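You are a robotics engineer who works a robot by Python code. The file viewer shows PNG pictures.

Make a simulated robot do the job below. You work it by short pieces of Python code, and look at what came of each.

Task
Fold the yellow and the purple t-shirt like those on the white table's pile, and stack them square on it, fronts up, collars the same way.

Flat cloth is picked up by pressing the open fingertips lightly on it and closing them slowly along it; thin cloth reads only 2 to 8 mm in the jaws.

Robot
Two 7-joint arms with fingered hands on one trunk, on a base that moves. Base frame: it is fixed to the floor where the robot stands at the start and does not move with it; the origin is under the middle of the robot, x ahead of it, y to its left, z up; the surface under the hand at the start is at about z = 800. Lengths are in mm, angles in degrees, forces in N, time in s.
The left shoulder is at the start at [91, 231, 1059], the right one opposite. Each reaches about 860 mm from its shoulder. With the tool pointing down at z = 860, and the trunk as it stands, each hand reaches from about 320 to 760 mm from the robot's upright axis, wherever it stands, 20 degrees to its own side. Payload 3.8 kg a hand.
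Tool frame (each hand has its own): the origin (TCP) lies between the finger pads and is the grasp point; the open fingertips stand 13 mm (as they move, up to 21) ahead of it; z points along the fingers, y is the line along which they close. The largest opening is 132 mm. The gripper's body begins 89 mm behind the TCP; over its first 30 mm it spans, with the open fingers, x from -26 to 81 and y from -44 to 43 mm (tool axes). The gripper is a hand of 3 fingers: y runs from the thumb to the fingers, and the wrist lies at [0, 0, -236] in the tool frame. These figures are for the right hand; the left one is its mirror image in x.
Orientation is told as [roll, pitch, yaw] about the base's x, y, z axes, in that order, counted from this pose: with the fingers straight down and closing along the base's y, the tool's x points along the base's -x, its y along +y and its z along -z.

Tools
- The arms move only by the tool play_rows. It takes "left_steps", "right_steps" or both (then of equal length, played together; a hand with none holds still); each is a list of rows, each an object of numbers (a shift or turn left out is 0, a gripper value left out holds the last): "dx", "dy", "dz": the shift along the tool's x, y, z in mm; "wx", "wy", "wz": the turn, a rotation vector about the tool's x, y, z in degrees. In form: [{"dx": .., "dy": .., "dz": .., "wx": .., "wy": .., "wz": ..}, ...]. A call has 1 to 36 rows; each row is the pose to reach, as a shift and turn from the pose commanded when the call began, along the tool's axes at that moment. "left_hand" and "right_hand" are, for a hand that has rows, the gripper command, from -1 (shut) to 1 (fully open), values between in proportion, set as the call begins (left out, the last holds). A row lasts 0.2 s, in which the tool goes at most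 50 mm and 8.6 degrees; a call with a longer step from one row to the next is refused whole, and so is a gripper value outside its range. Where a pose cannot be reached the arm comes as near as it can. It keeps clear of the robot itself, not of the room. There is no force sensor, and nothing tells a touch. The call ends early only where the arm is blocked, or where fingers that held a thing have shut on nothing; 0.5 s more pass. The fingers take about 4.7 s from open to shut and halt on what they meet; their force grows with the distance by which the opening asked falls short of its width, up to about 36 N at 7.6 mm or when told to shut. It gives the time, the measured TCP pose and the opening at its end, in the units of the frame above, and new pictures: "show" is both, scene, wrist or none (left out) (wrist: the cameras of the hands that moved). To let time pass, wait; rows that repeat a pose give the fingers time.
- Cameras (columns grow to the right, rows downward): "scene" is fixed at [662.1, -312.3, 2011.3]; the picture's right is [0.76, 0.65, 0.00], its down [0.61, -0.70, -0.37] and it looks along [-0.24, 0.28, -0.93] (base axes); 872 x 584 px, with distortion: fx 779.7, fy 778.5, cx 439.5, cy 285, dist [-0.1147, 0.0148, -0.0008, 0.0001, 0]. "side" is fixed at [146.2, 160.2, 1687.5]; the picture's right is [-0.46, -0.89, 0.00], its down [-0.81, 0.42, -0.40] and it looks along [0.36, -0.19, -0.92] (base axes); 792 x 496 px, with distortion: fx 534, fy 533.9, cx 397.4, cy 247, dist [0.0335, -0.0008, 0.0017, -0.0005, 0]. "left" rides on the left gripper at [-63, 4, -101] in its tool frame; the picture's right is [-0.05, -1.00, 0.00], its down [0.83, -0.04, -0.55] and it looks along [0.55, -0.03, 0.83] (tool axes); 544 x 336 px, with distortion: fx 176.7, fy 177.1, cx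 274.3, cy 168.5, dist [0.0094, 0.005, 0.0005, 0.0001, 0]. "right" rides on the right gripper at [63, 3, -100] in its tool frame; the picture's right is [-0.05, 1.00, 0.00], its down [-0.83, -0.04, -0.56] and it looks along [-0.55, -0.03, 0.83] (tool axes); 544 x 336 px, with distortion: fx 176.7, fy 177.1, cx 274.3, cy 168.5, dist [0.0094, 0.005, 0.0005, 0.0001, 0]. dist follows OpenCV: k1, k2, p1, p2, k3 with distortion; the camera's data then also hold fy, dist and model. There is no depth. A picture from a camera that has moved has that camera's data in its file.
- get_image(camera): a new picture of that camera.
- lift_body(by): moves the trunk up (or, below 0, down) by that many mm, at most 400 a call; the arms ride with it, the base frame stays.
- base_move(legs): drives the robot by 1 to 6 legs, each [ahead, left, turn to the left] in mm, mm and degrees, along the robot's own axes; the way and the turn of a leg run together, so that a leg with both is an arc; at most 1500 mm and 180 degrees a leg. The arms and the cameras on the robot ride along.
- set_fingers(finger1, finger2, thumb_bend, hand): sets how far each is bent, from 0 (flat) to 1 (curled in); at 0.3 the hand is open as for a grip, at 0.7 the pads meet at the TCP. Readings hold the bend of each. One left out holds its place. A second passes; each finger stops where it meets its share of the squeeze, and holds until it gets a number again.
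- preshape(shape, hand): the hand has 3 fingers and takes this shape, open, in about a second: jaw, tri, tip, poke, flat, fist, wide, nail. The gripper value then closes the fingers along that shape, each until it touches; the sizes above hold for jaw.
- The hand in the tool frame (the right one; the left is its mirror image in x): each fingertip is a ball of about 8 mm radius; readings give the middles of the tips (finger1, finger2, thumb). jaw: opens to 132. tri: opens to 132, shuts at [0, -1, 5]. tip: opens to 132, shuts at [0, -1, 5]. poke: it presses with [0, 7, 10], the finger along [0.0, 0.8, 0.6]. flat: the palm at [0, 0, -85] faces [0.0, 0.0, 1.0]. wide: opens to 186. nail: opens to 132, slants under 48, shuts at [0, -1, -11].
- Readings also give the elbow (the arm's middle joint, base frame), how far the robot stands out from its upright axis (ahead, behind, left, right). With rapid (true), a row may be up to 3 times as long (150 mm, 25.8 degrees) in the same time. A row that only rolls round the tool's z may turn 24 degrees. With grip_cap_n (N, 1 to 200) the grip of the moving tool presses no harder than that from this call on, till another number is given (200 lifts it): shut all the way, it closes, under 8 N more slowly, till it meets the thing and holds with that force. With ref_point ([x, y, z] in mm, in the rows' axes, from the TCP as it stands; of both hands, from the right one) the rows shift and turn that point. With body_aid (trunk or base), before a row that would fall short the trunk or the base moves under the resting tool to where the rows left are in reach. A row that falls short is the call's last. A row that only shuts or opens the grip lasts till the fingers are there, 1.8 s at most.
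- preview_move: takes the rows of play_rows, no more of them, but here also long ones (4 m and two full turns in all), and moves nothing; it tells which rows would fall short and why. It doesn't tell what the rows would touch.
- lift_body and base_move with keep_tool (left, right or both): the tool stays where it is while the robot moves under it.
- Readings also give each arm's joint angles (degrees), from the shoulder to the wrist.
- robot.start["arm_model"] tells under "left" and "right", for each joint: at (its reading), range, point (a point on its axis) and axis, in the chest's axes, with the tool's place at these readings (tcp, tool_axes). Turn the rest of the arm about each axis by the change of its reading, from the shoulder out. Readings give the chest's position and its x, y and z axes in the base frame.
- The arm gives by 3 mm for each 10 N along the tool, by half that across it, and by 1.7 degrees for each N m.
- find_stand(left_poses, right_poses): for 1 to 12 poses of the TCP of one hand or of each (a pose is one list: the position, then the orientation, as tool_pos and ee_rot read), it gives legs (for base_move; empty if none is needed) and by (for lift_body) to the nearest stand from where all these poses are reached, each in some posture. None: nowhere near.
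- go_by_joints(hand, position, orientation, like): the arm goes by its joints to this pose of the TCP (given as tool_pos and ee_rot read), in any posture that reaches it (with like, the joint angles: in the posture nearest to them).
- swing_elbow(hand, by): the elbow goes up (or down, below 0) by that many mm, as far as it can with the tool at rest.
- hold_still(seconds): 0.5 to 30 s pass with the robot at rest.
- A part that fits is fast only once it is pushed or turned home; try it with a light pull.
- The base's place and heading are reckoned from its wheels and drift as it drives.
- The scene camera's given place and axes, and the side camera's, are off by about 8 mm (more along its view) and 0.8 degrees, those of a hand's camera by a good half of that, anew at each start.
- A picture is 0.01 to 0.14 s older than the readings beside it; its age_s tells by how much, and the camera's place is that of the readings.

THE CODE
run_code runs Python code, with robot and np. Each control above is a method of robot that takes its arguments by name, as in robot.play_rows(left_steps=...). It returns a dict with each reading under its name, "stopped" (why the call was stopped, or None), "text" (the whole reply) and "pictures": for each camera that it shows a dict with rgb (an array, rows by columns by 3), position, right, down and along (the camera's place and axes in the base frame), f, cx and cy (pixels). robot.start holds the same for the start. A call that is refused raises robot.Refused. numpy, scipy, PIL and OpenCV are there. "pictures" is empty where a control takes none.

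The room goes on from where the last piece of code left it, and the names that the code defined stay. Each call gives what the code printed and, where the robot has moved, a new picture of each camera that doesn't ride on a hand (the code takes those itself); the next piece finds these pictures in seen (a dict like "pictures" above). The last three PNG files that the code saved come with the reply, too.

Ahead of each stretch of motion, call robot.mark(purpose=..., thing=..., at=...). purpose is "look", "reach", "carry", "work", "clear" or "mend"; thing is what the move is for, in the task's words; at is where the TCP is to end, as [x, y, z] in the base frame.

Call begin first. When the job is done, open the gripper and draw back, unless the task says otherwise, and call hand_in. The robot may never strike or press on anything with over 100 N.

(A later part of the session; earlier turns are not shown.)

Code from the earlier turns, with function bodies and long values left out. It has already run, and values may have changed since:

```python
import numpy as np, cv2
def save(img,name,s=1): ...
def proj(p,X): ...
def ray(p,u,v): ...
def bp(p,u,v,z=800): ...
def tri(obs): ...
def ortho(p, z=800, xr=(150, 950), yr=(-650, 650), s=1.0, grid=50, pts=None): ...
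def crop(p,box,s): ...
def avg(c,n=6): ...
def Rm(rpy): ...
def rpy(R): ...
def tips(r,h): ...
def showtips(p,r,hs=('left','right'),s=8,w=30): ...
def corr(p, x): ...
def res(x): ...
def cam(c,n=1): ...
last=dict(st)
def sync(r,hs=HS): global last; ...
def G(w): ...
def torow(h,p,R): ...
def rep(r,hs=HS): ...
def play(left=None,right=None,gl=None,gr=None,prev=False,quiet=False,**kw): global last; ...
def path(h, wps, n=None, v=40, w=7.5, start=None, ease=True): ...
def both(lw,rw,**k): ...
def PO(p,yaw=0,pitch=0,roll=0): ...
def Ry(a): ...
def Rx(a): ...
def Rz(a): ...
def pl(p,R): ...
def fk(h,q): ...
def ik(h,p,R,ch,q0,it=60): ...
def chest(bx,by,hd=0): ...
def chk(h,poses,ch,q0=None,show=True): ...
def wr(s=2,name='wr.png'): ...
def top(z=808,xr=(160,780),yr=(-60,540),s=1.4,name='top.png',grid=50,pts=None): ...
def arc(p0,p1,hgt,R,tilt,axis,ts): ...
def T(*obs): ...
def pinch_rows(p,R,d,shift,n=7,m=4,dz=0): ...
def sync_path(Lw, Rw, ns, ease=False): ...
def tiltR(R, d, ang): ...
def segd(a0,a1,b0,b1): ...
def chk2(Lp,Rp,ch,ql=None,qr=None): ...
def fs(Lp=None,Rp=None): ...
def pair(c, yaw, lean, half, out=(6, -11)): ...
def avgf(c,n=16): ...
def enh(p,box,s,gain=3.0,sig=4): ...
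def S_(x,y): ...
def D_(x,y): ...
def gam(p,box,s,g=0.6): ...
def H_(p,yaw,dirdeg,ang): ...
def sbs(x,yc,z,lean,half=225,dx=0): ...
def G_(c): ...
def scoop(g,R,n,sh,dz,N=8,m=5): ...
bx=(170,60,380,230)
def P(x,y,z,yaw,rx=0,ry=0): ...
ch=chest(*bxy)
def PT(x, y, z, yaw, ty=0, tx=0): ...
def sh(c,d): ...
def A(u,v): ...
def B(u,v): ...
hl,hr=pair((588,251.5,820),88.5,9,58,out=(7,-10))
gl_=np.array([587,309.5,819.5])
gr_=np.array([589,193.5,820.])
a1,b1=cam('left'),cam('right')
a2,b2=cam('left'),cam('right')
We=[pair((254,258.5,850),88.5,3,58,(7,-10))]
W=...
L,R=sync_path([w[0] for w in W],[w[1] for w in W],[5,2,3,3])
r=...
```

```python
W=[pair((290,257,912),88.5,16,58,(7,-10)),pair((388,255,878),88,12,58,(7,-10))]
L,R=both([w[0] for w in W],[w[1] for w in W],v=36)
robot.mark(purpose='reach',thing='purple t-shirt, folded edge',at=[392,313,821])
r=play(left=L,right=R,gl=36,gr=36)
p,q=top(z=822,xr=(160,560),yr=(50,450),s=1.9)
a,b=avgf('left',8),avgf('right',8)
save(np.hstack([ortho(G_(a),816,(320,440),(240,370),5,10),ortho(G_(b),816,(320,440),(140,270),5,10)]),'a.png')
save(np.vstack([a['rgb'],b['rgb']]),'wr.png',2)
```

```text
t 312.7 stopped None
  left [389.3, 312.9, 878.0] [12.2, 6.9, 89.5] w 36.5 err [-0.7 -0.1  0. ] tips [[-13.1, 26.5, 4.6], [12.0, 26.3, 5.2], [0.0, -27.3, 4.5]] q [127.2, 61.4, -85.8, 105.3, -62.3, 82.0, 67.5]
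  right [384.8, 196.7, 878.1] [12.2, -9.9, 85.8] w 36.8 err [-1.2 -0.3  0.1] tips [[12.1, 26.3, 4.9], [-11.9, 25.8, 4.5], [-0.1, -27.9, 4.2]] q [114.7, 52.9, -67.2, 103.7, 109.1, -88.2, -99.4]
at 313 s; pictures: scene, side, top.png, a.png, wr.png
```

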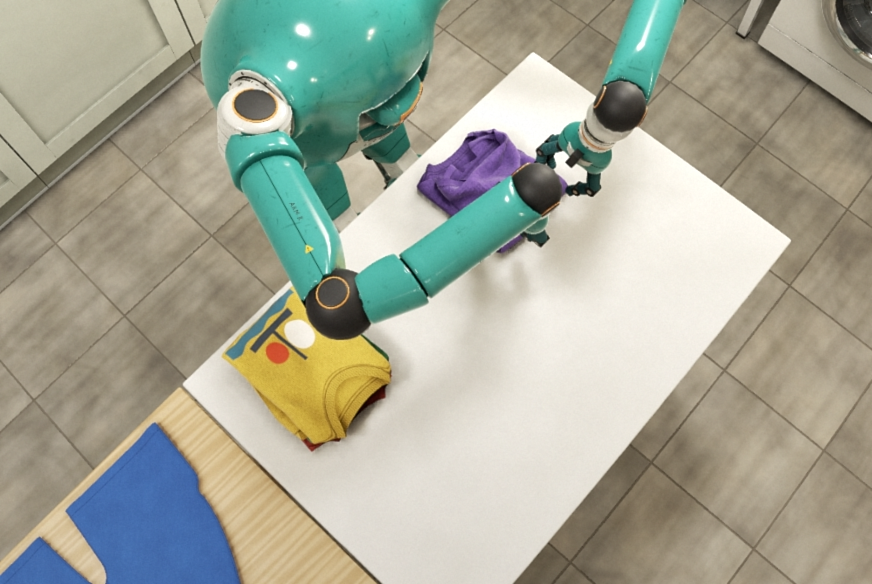

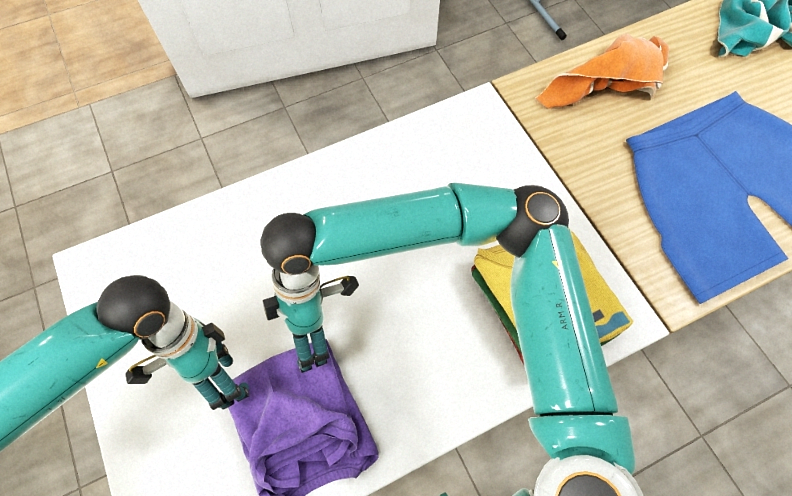

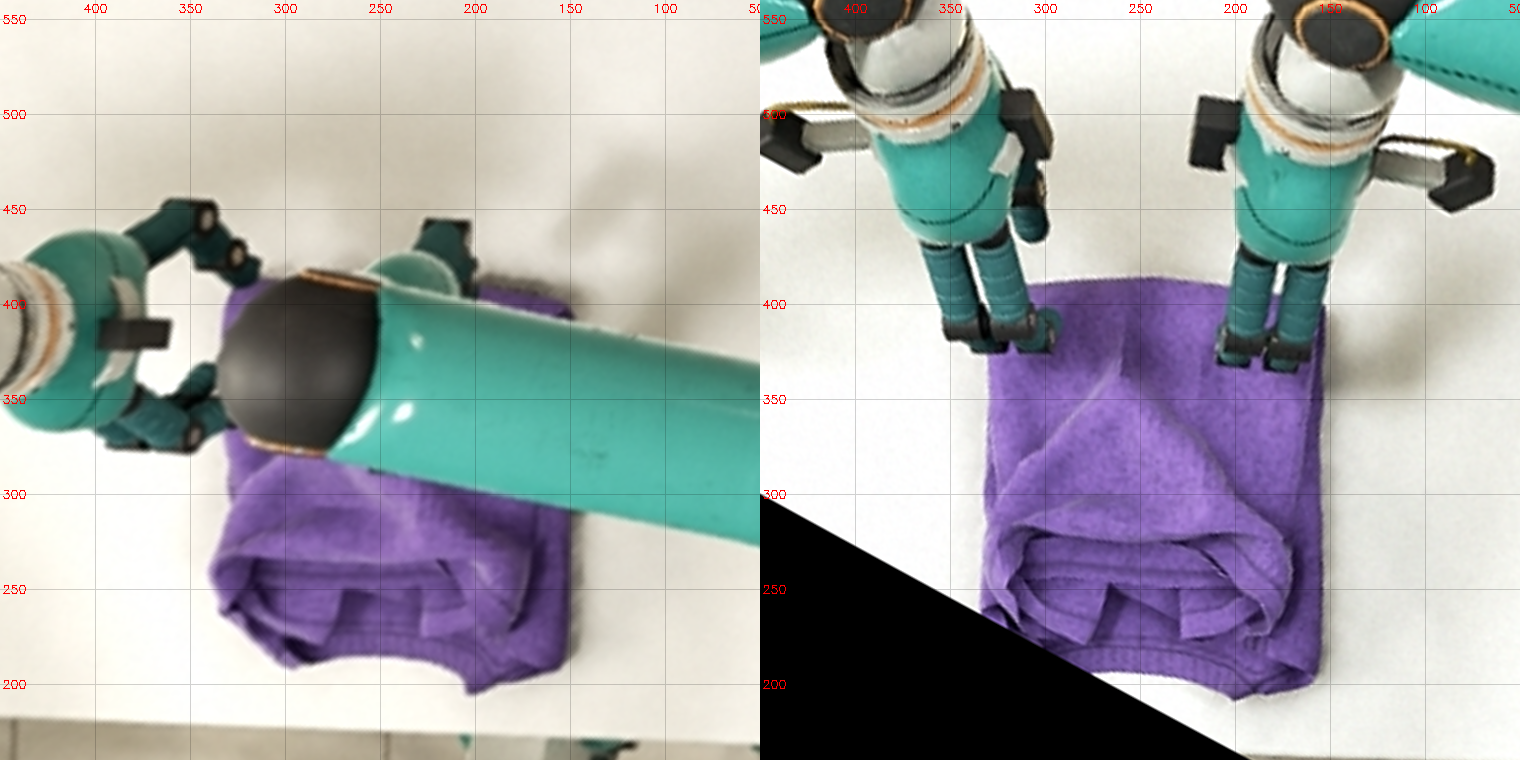

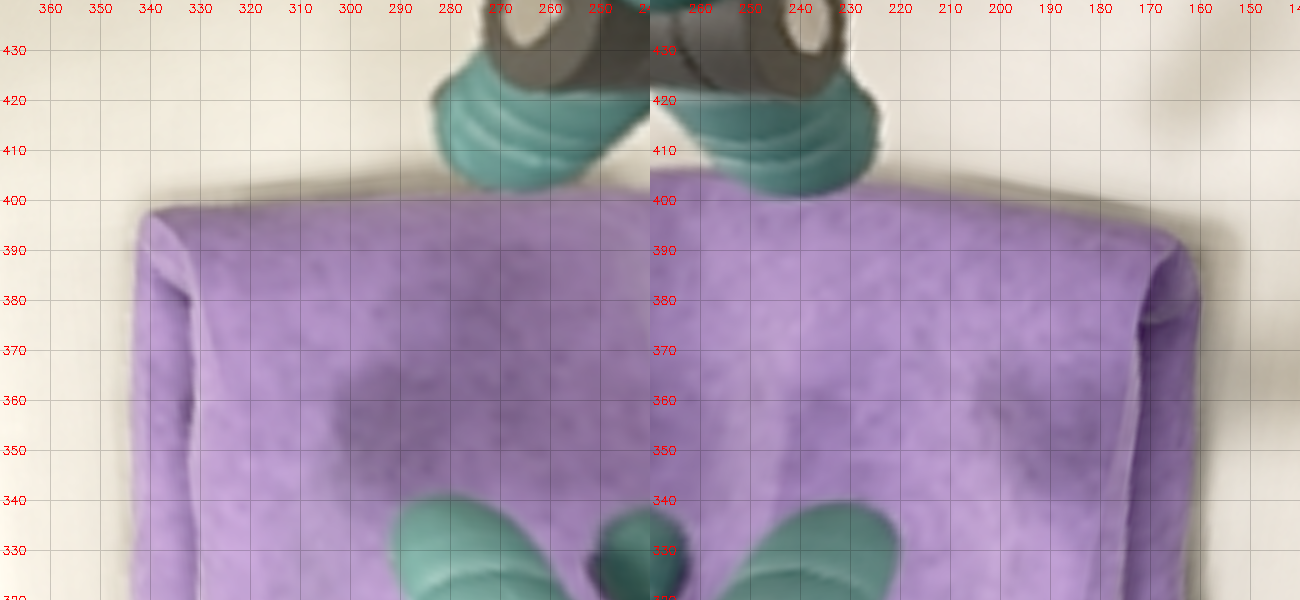

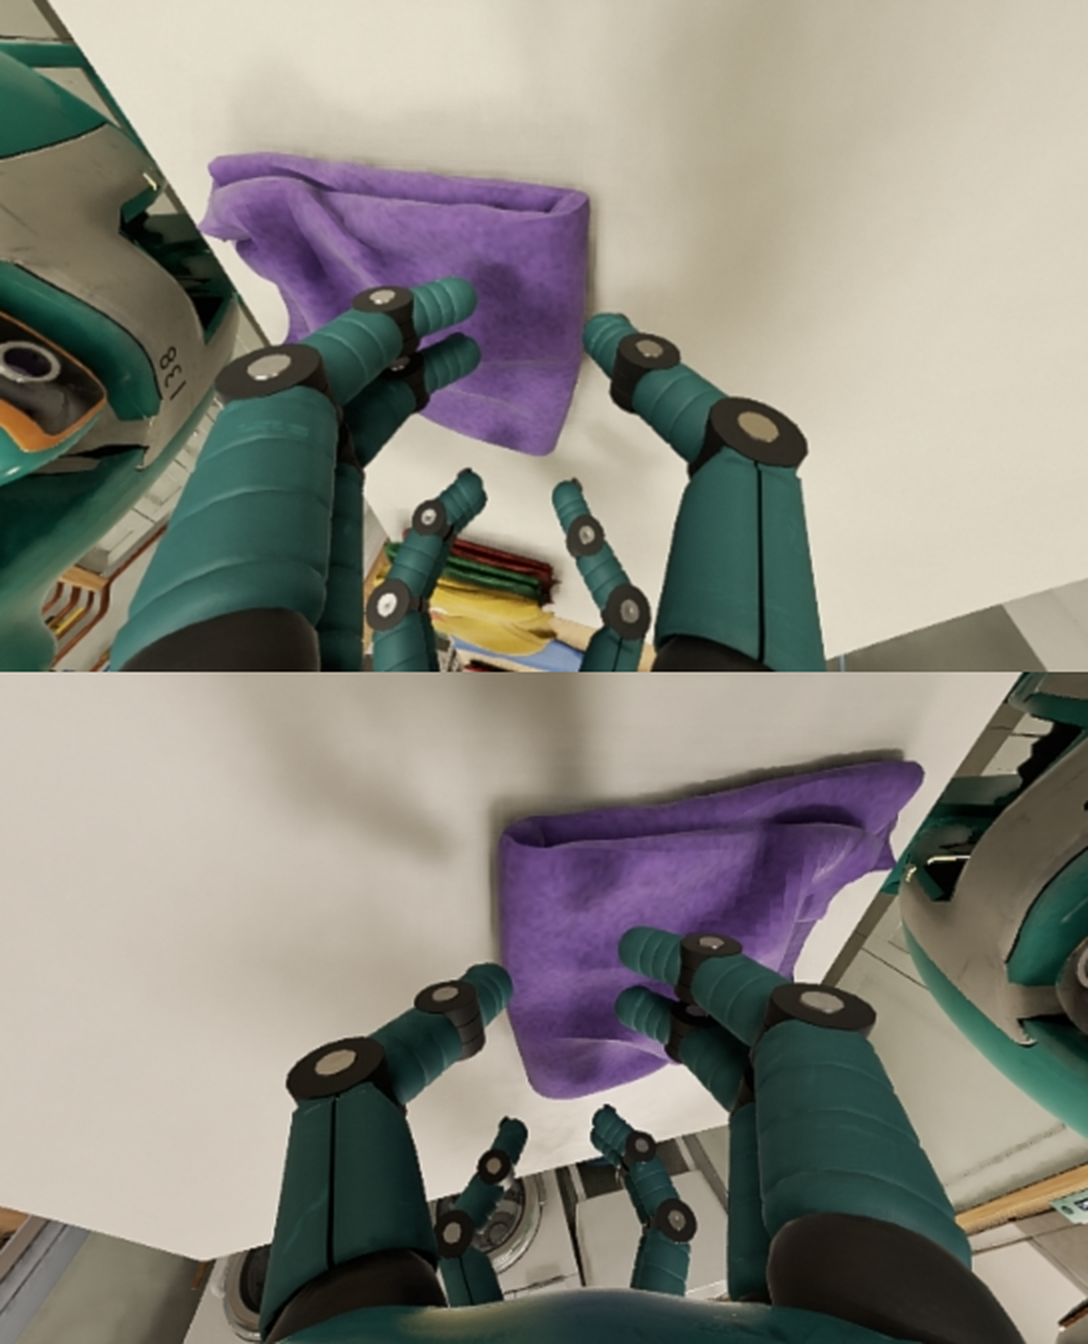

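```python
hl,hr=pair((384,252,822),88.5,12,58,out=(7,-10))
gl_=np.array([385,310,822.]); gr_=np.array([384,194,822.])
L,R=both([(gl_,hl[1])],[(gr_,hr[1])],v=16)
r=play(left=L,right=R)
a1,b1=cam('left'),cam('right')
r=play(left=pinch_rows(gl_,hl[1],(-1,0,0),13,n=9,m=5,dz=-3),right=pinch_rows(gr_,hr[1],(-1,0,0),13,n=9,m=5,dz=-3),gl=0,gr=0)
a2,b2=cam('left'),cam('right')
save(np.vstack([np.hstack([gam(a1,bx,3.5),gam(b1,bx,3.5)]),np.hstack([gam(a2,bx,3.5),gam(b2,bx,3.5)])]),'a.png')
```

```text
t 314.1 stopped None
  left [384.5, 309.9, 823.0] [12.1, 6.8, 89.6] w 36.8 err [-0.5 -0.1  1. ] tips [[-13.1, 26.5, 4.6], [12.0, 26.3, 5.2], [0.0, -27.3, 4.5]] q [122.0, 59.8, -88.1, 107.3, -67.9, 76.5, 68.8]
  right [383.1, 194.0, 822.9] [12.2, -9.9, 86.3] w 36.8 err [-0.9  0.   0.9] tips [[12.1, 26.3, 4.9], [-11.9, 25.8, 4.5], [-0.1, -27.9, 4.2]] q [109.9, 52.4, -70.6, 105.3, 103.8, -83.4, -100.7]
t 316.7 stopped None
  left [371.0, 309.8, 822.9] [12.1, 6.8, 89.6] w 3.8 err [-1.  -0.2  3.9] tips [[-12.4, 10.4, 4.3], [11.9, 7.1, 5.8], [0.6, -13.5, 4.0]] q [123.4, 60.7, -89.5, 110.3, -67.6, 74.9, 70.6]
  right [369.5, 194.2, 821.5] [12.2, -9.9, 86.3] w 2.6 err [-1.5  0.2  2.5] tips [[11.7, 7.3, 4.8], [-11.5, 6.2, 5.7], [-0.3, -14.4, 4.1]] q [109.5, 53.1, -70.4, 108.3, 103.5, -82.8, -98.4]
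at 317 s; pictures: scene, side, a.png
```

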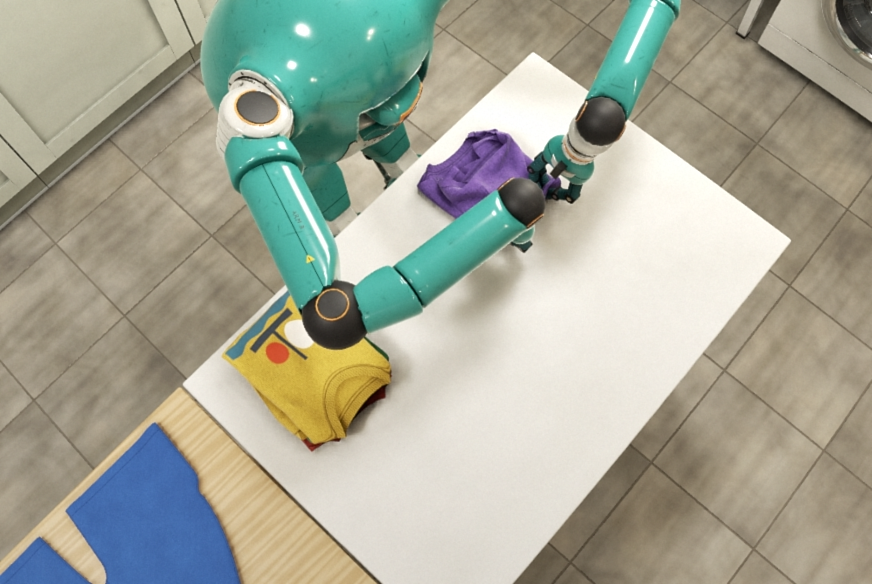

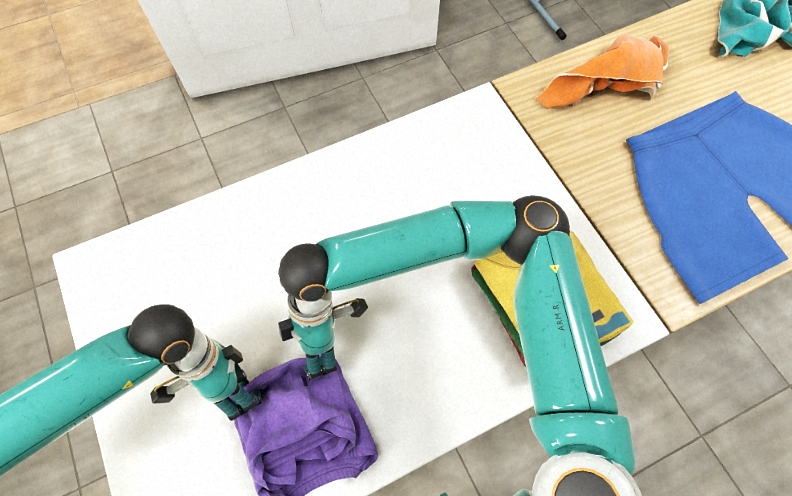

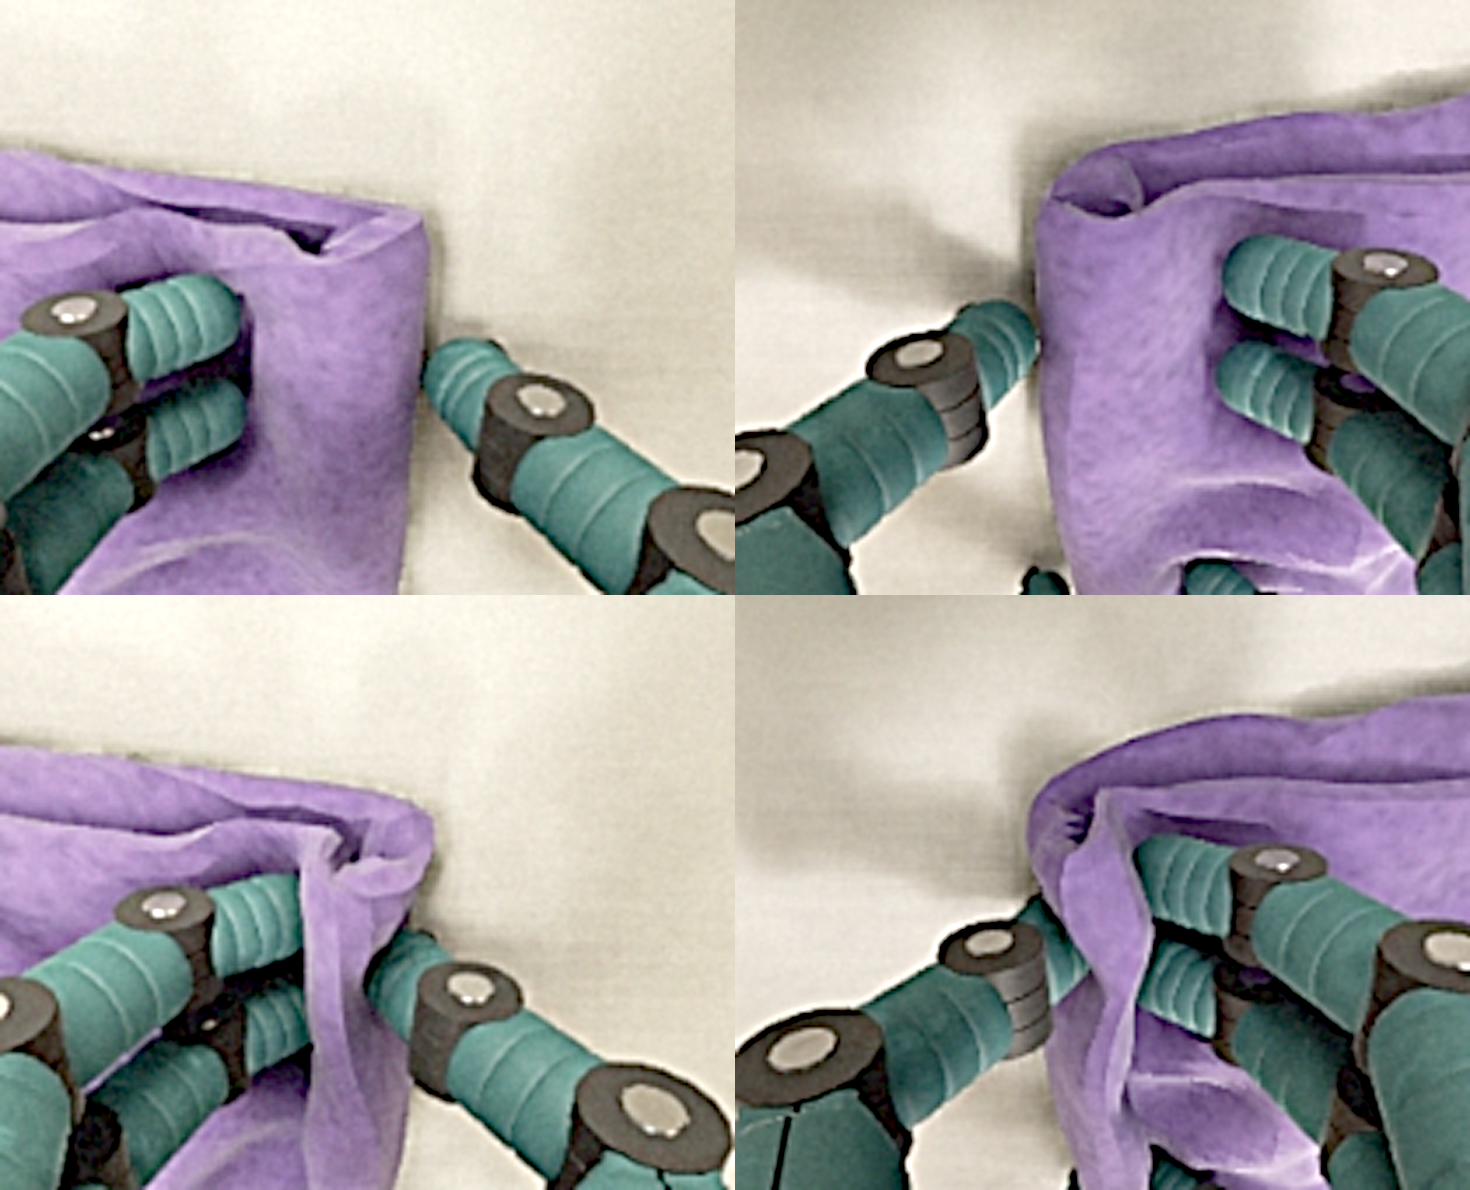

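```python
W=[pair((360,251,890),88.5,6,58,(7,-10)),pair((372,245,985),89,-6,58,(7,-10)),pair((440,234,1075),89,-20,58,(7,-10)),pair((500,229,1100),89,-28,58,(7,-10))]
chk2([w[0] for w in W],[w[1] for w in W],ch)
L,R=sync_path([w[0] for w in W],[w[1] for w in W],[4,4,4,4])
r=play(left=L,right=R,prev=True)
if 'every row' in r['text']:
    robot.mark(purpose='carry',thing='folded purple t-shirt, to the pile',at=[500,287,1100])
    r=play(left=L,right=R)
    a,b=wr()
```

```text
[362. 309. 890.] [358. 193. 890.] e 0 0 d 143 [131.  65. -86. 117. -66.  78.  76.] [117.  56. -66. 115. 106. -86. -92.]
   [373. 303. 985.] [371. 187. 985.] e 0 0 d 143 [142.  67. -81. 117. -66.  83.  80.] [128.  59. -62. 116. 107. -92. -91.]
   [ 441.  292. 1075.] [ 439.  176. 1075.] e 0 0 d 143 [149.  63. -79. 105. -73.  88.  74.] [ 136.   59.  -60.  105.  100.  -97. -101.]
   [ 501.  287. 1100.] [ 499.  171. 1100.] e 0 0 d 143 [149.  60. -80.  97. -80.  86.  68.] [ 136.   58.  -61.   97.   91.  -95. -109.]
every row is in reach
left fingertips at the last pose, as now bent (base frame): [[495.0, 298.0, 1091.0], [495.0, 274.0, 1093.0], [512.0, 286.0, 1103.0]]
right fingertips at the last pose, as now bent (base frame): [[495.0, 160.0, 1091.0], [495.0, 184.0, 1094.0], [512.0, 171.0, 1104.0]]
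t 323.2 stopped None
  left [500.5, 286.6, 1100.8] [-28.1, 6.2, 85.7] w 4.9 err [-0.5 -0.4  0.8] tips [[-11.8, 7.2, 3.4], [11.8, 5.9, 5.1], [0.2, -12.2, 4.1]] q [148.9, 60.2, -80.1, 96.3, -80.5, 85.7, 67.7]
  right [498.5, 170.8, 1100.6] [-28.6, -8.9, 93.7] w 3.8 err [-0.5 -0.2  0.6] tips [[11.8, 4.9, 3.9], [-12.2, 5.3, 4.3], [0.4, -15.0, 5.3]] q [136.7, 58.3, -62.2, 97.8, 91.7, -94.2, -109.1]
at 324 s; pictures: scene, side, wr.png
```

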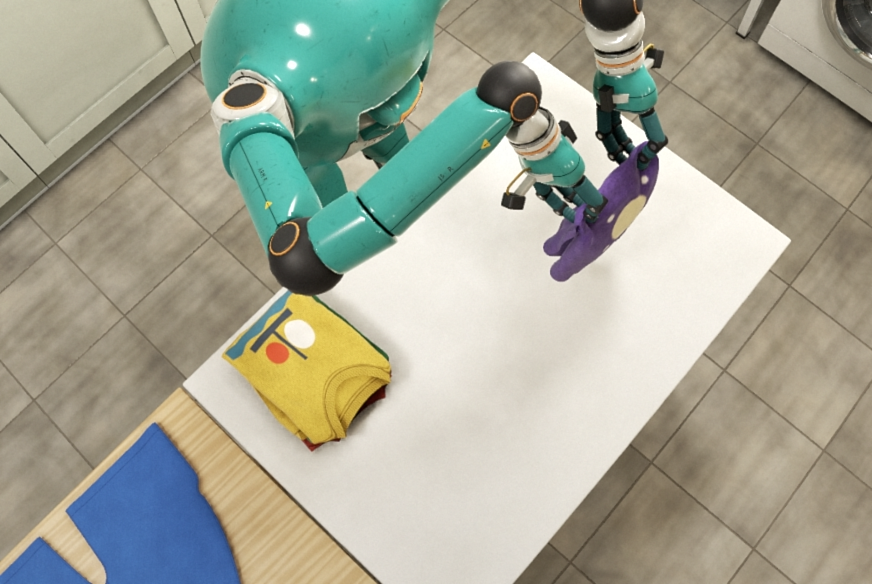

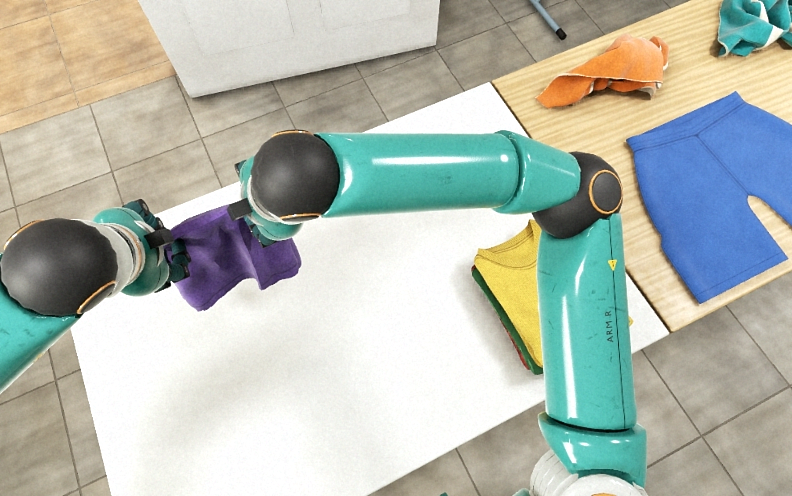

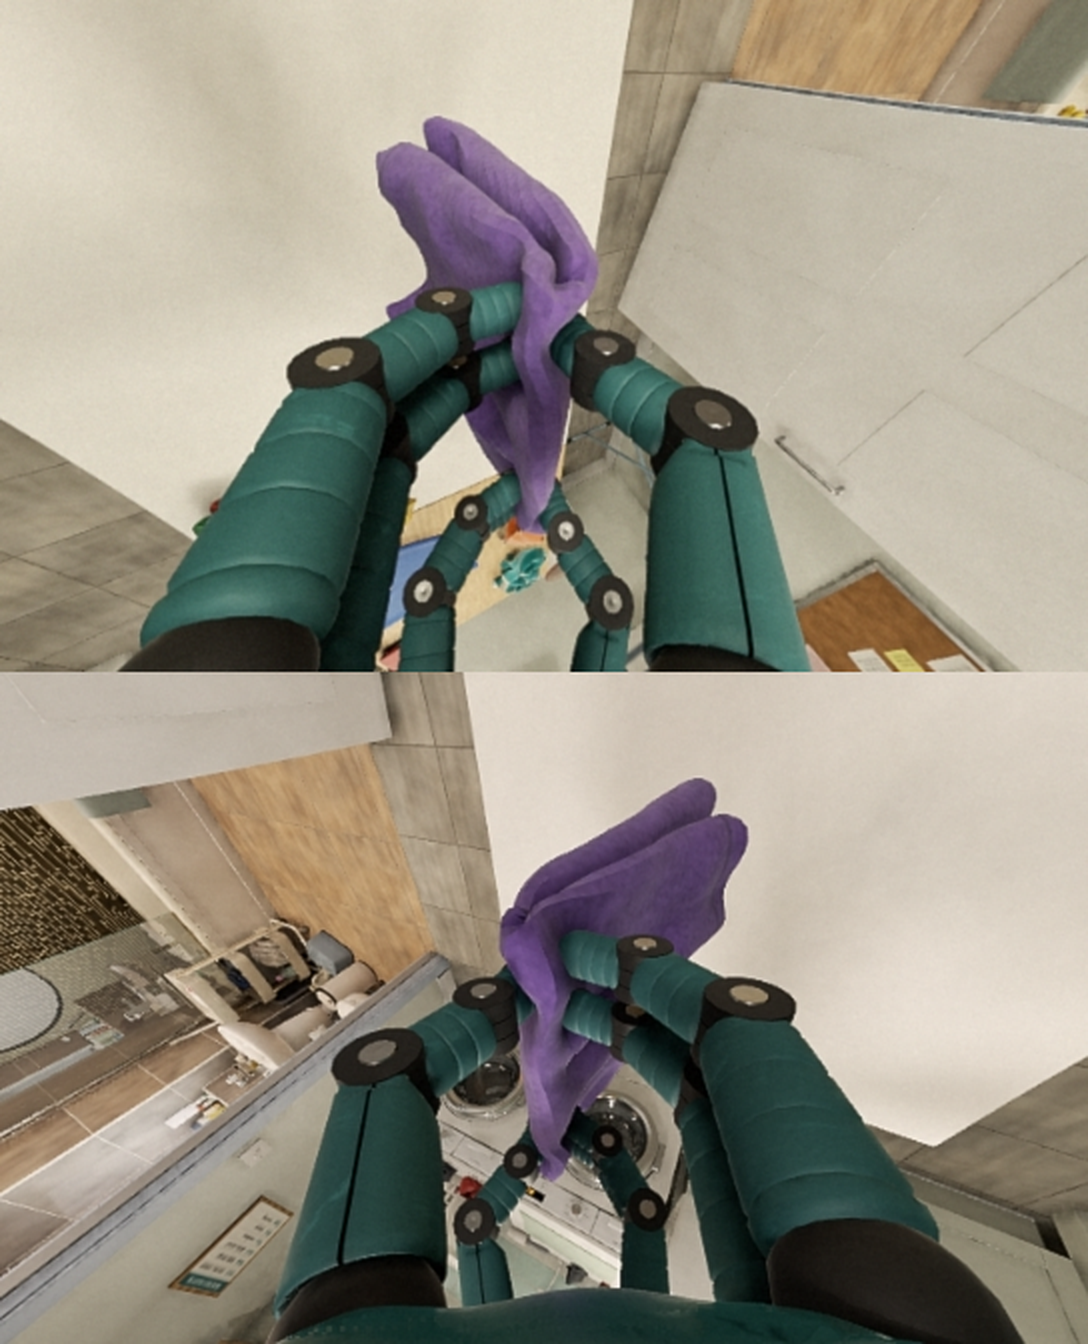

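```python
p,q=avgf('scene',6),avgf('side',6)
save(np.hstack([gam(p,(520,120,680,300),4),gam(q,(150,170,330,350),4)]),'a.png')
robot.mark(purpose='carry',thing='folded purple t-shirt, to the pile',at=[240,-135,1100])
r=robot.base_move(legs=[[-260,-421,0]]); sync(r); print(r['text'])
bxy=r['robot x, y, heading']; ch=chest(*bxy)
a,b=wr()
```

```text
time_s: 329.6
left_tool_pos: [232.0, -140.3, 1101.0]
left_ee_rot: [-28.1, 6.2, 85.8]
left_grip_width: 4.9
left_shape: jaw
left_bend: [0.71, 0.71, 0.68]
left_fingertips: [[-11.8, 7.2, 3.4], [11.8, 5.9, 5.1], [0.2, -12.2, 4.1]]
left_joint angles: [148.9, 60.3, -80.1, 96.5, -80.5, 85.6, 67.8]
left_elbow: [9.8, 156.1, 1230.1]
right_tool_pos: [229.5, -256.1, 1100.7]
right_ee_rot: [-28.5, -8.8, 93.9]
right_grip_width: 3.8
right_shape: jaw
right_bend: [0.72, 0.71, 0.67]
right_fingertips: [[11.8, 4.9, 3.9], [-12.2, 5.3, 4.3], [0.4, -15.0, 5.3]]
right_joint angles: [136.7, 58.2, -62.2, 97.9, 91.8, -94.3, -109.0]
right_elbow: [37.9, -557.0, 1185.0]
trunk travel left (down, up): [-342.0, 139.0]
robot x, y, heading: [-324.5, -201.6, 0.2]
stands out: [590.0, 280.0, 420.0, 420.0]
chest position: [-277.7, -201.3, 1041.7]
chest axes: [[0.869, 0.0027, -0.4949], [-0.003, 1.0, 0.0001], [0.4949, 0.0014, 0.869]]
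at 330 s; pictures: scene, side, a.png, wr.png
```

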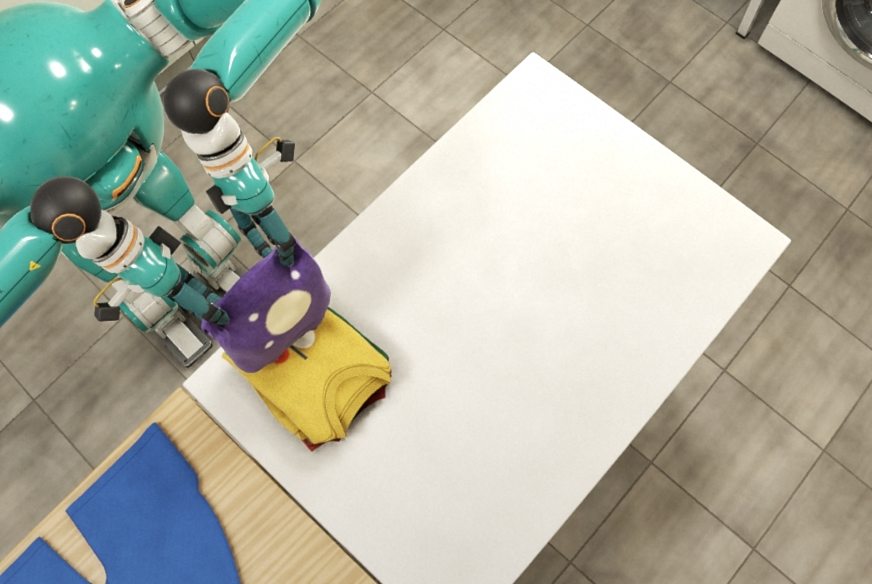

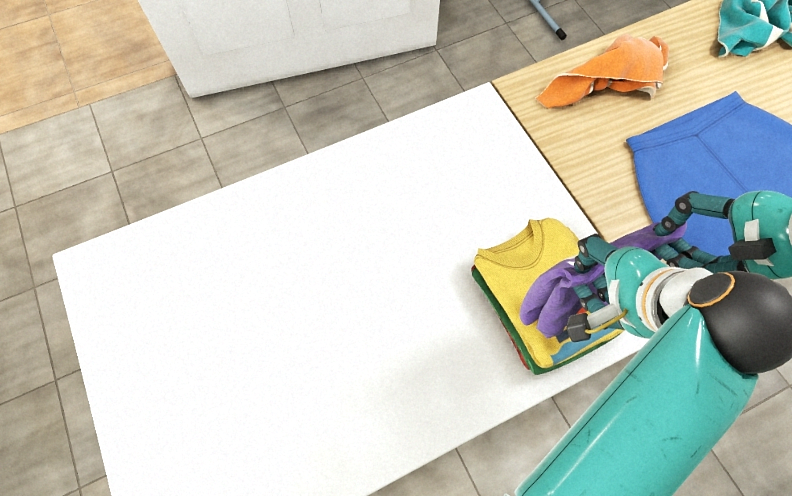

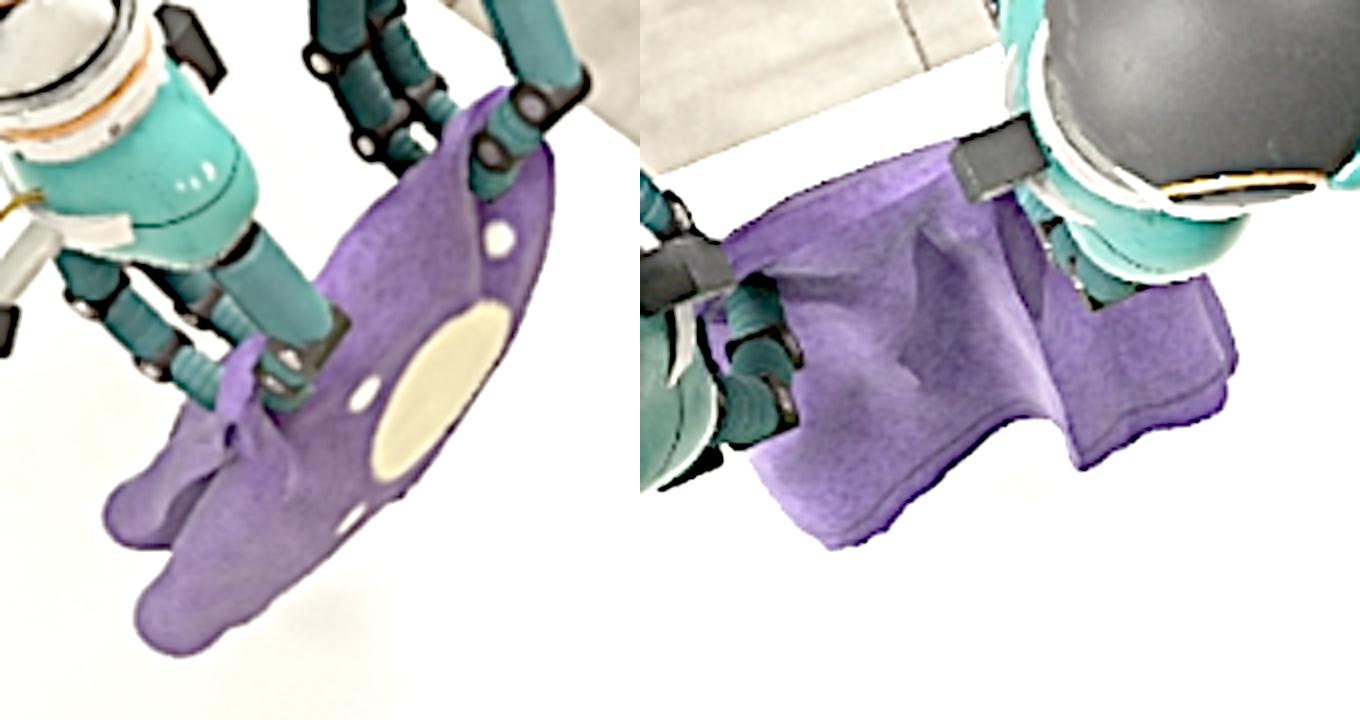

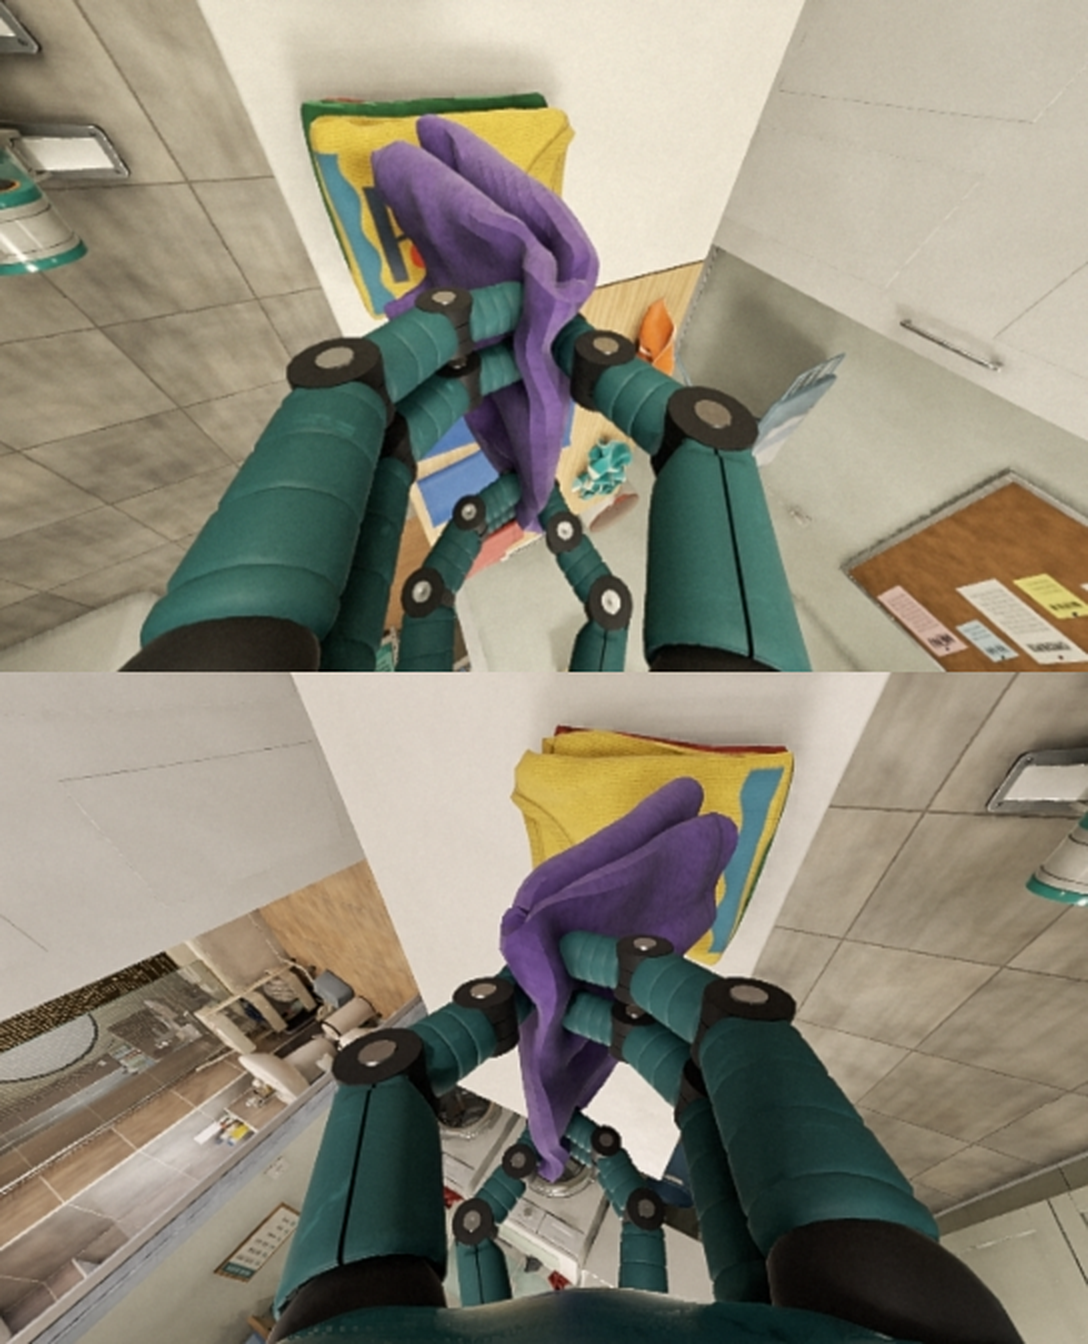

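```python
p,q=avgf('scene',10),avgf('side',10); a,b=avgf('left',8),avgf('right',8)
save(np.hstack([gam(p,(190,220,400,460),4),gam(q,(460,180,700,420),4)]),'a.png')
save(np.hstack([gam(a,(140,35,310,185),5),gam(b,(240,15,410,165),5)]),'b.png')
save(np.hstack([ortho(G_(c),862,(150,450),(-320,-80),2.4,20) for c in (a,b,p)]),'c.png')
```

```text
at 330 s; pictures: a.png, b.png, c.png
```

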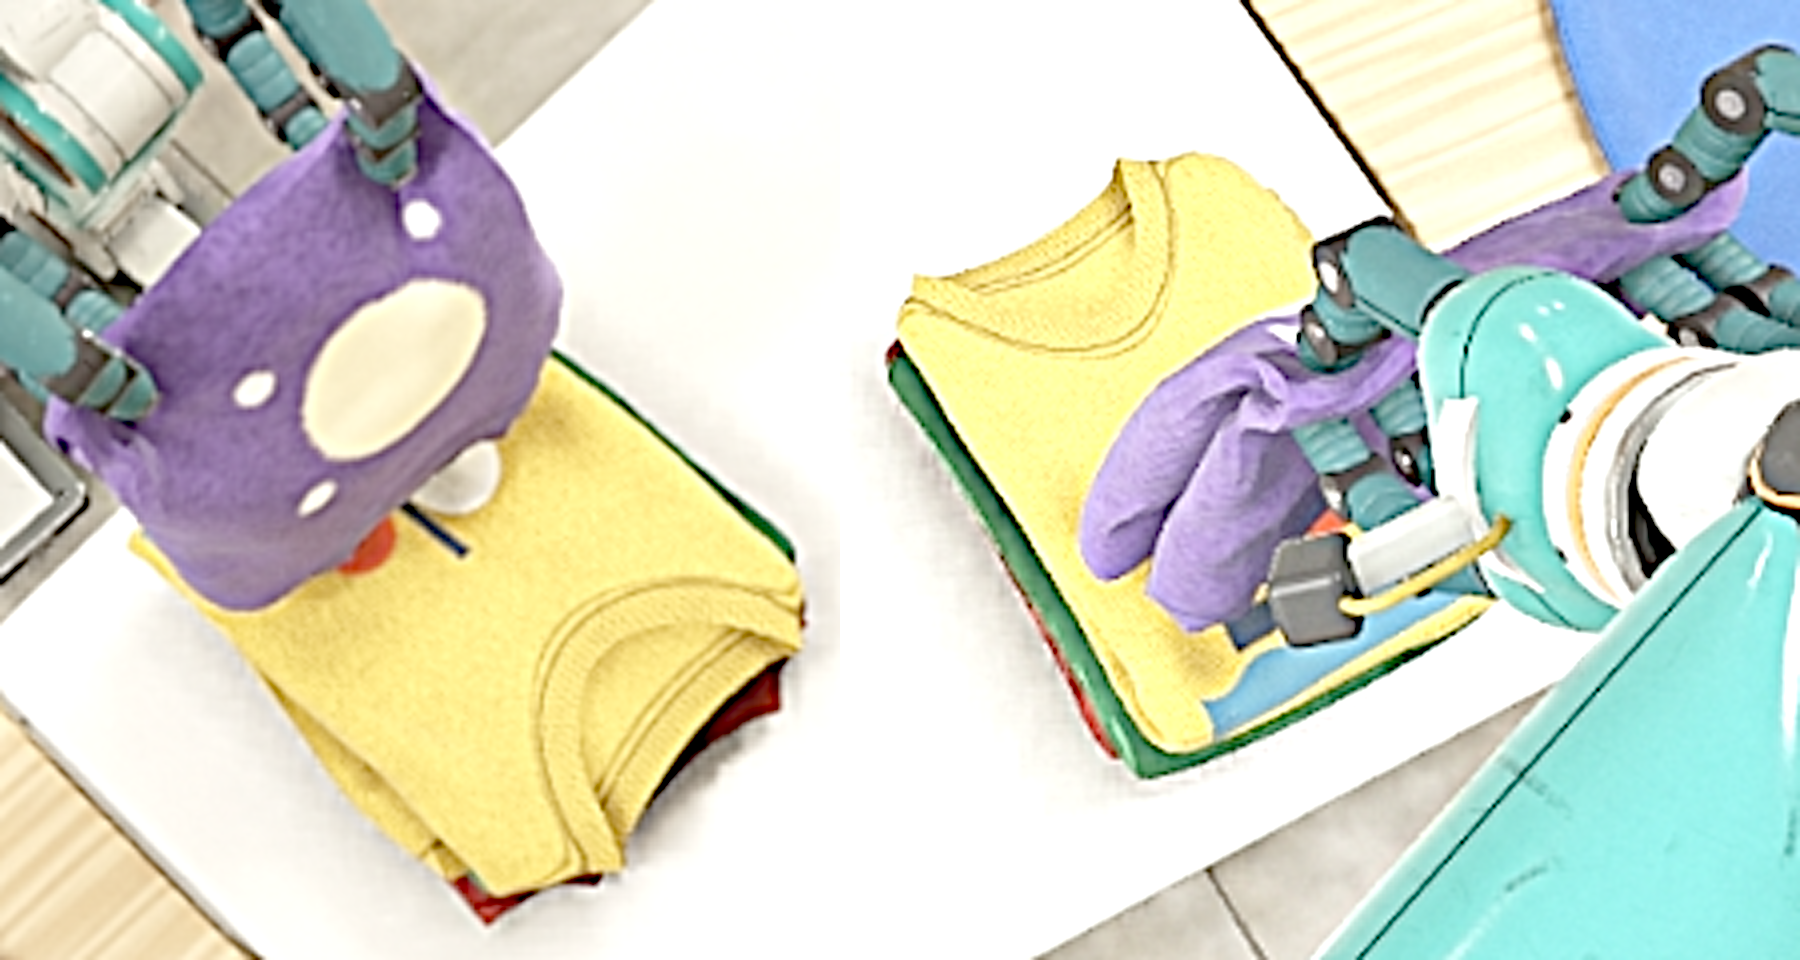

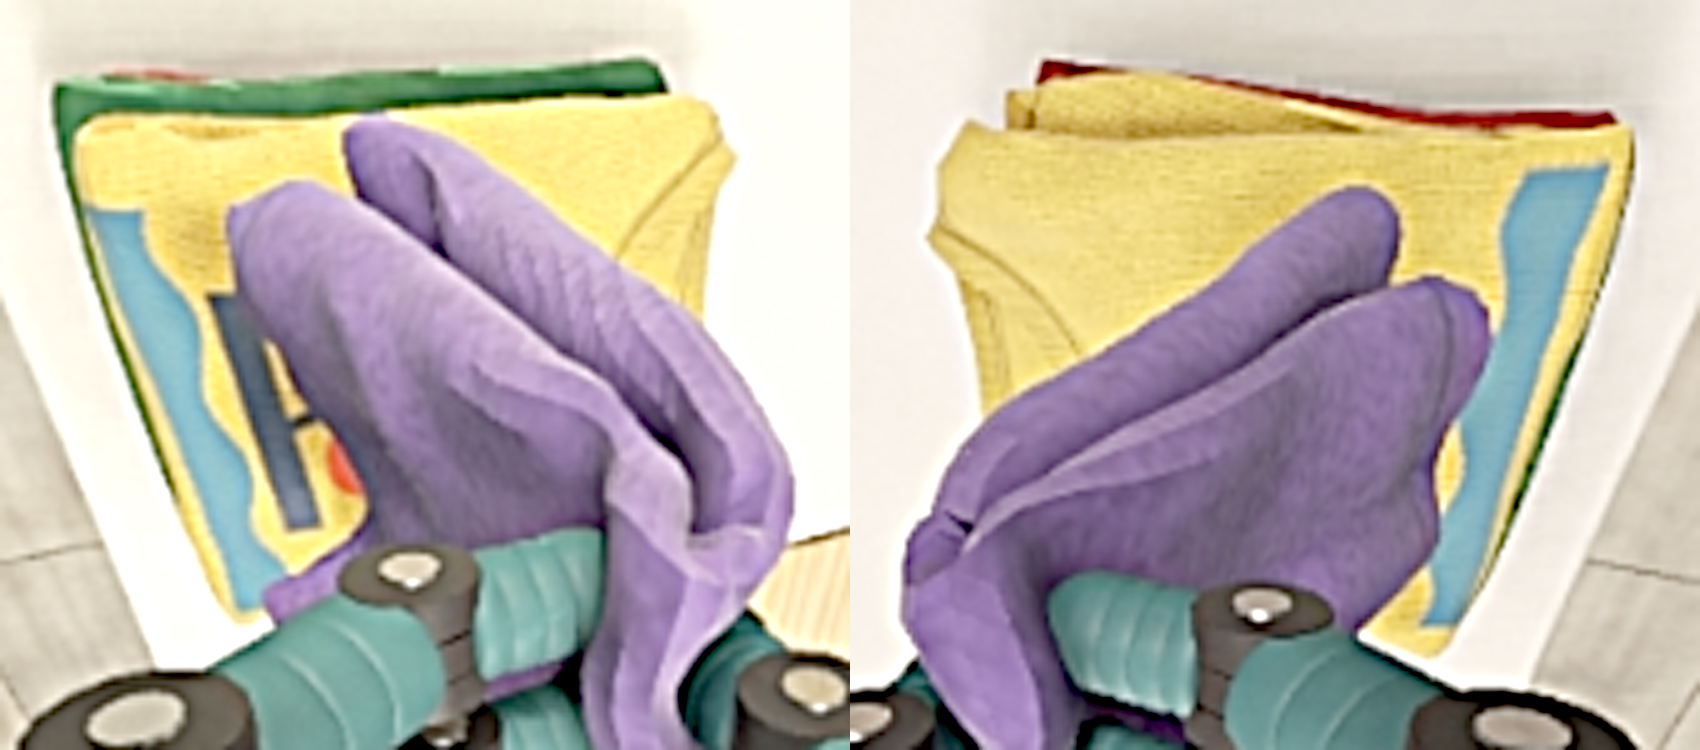

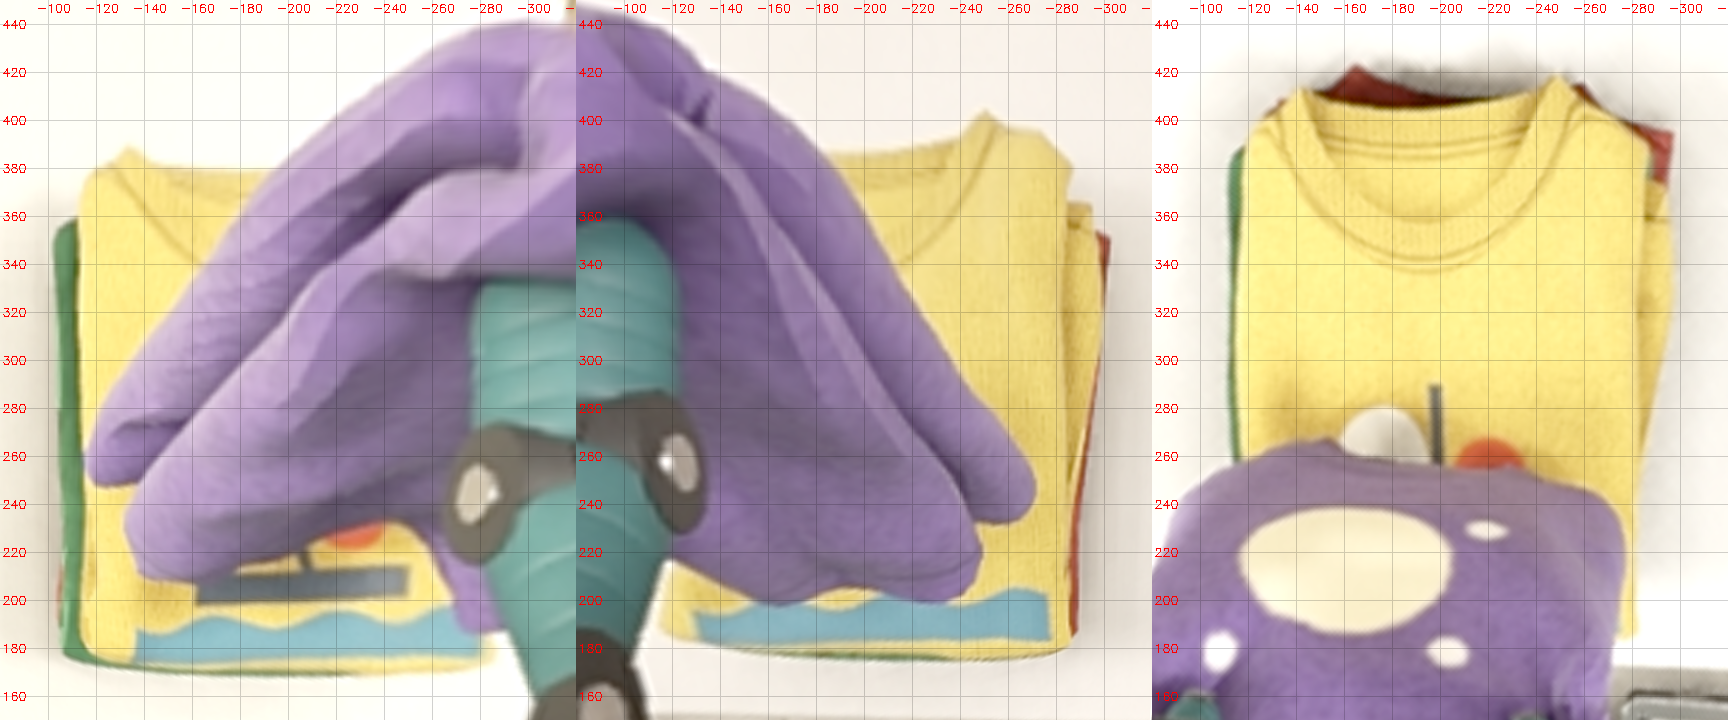

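```python
def S(u,v): return (p,190+u/4,220+v/4)
def D(u,v): return (q,460+(u-840)/4,180+v/4)
def LA(u,v): return (a,140+u/5,35+v/5)
def RA(u,v): return (b,240+(u-850)/5,15+v/5)
print('band L',T(LA(88,208),RA(1422,630)),'band R',T(LA(262,607),RA(1610,165)))
cl=T(S(803,645),D(913,275)); cr=T(S(622,872),D(1120,160)); print('collar fixed',cl,cr)
print('collar hand',bp(a,140+737/5,35+158/5,cl[0][2]),bp(b,240+78/5,15+238/5,cr[0][2]))
print('neck',T(S(572,640),D(1090,358)))
print('band L side',bp(q,*D(1212,738)[1:],850))
# thumb knuckle as tie between frames
print('thumbL',T(S(393,175),D(1312,340)),tips(last,'left')[2],'thumbR',T(S(140,402),D(1635,203)),tips(last,'right')[2])
print('front L corner',T(LA(365,125),D(1100,570)),T(S(556,320),D(1095,560)),'front R',T(RA(1365,192),S(235,600)))
print('hem L',T(LA(262,195),D(1185,622)))
print('dot',T(S(422,220),D(1280,340)))
```

```text
band L (array([ 184.5, -133.6,  873.6]), array([9.4, 9.4])) band R (array([ 184. , -278.3,  864.5]), array([0.9, 0.9]))
collar fixed (array([ 410.7, -139.2,  853.5]), array([0.3, 0.3])) (array([ 416.4, -248.9,  849.6]), array([0.1, 0.1]))
collar hand [ 395.3 -136.1  853.5] [ 410.3 -246.8  849.6]
neck (array([ 342.7, -191.3,  845.2]), array([4.5, 4.5]))
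band L side [ 189.8 -140.   850. ]
thumbL (array([ 260.7, -144.3, 1099.2]), array([1.1, 1.1])) [ 244.7 -141.2 1103.1] thumbR (array([ 252.9, -253.3, 1101. ]), array([0.6, 0.6])) [ 245.2 -255.8 1103.1]
front L corner (array([ 249.3, -109.1,  925.4]), array([7.3, 7.3])) (array([ 264.7, -115.4,  910.6]), array([3.3, 3.3])) front R (array([ 240.7, -272.1,  879.7]), array([1.8, 1.8]))
hem L (array([ 215.3, -107.4,  980.6]), array([5.3, 5.3]))
dot (array([ 269.6, -146.2, 1078.1]), array([0.4, 0.4]))
at 330 s; pictures: none, as the robot has not moved
```

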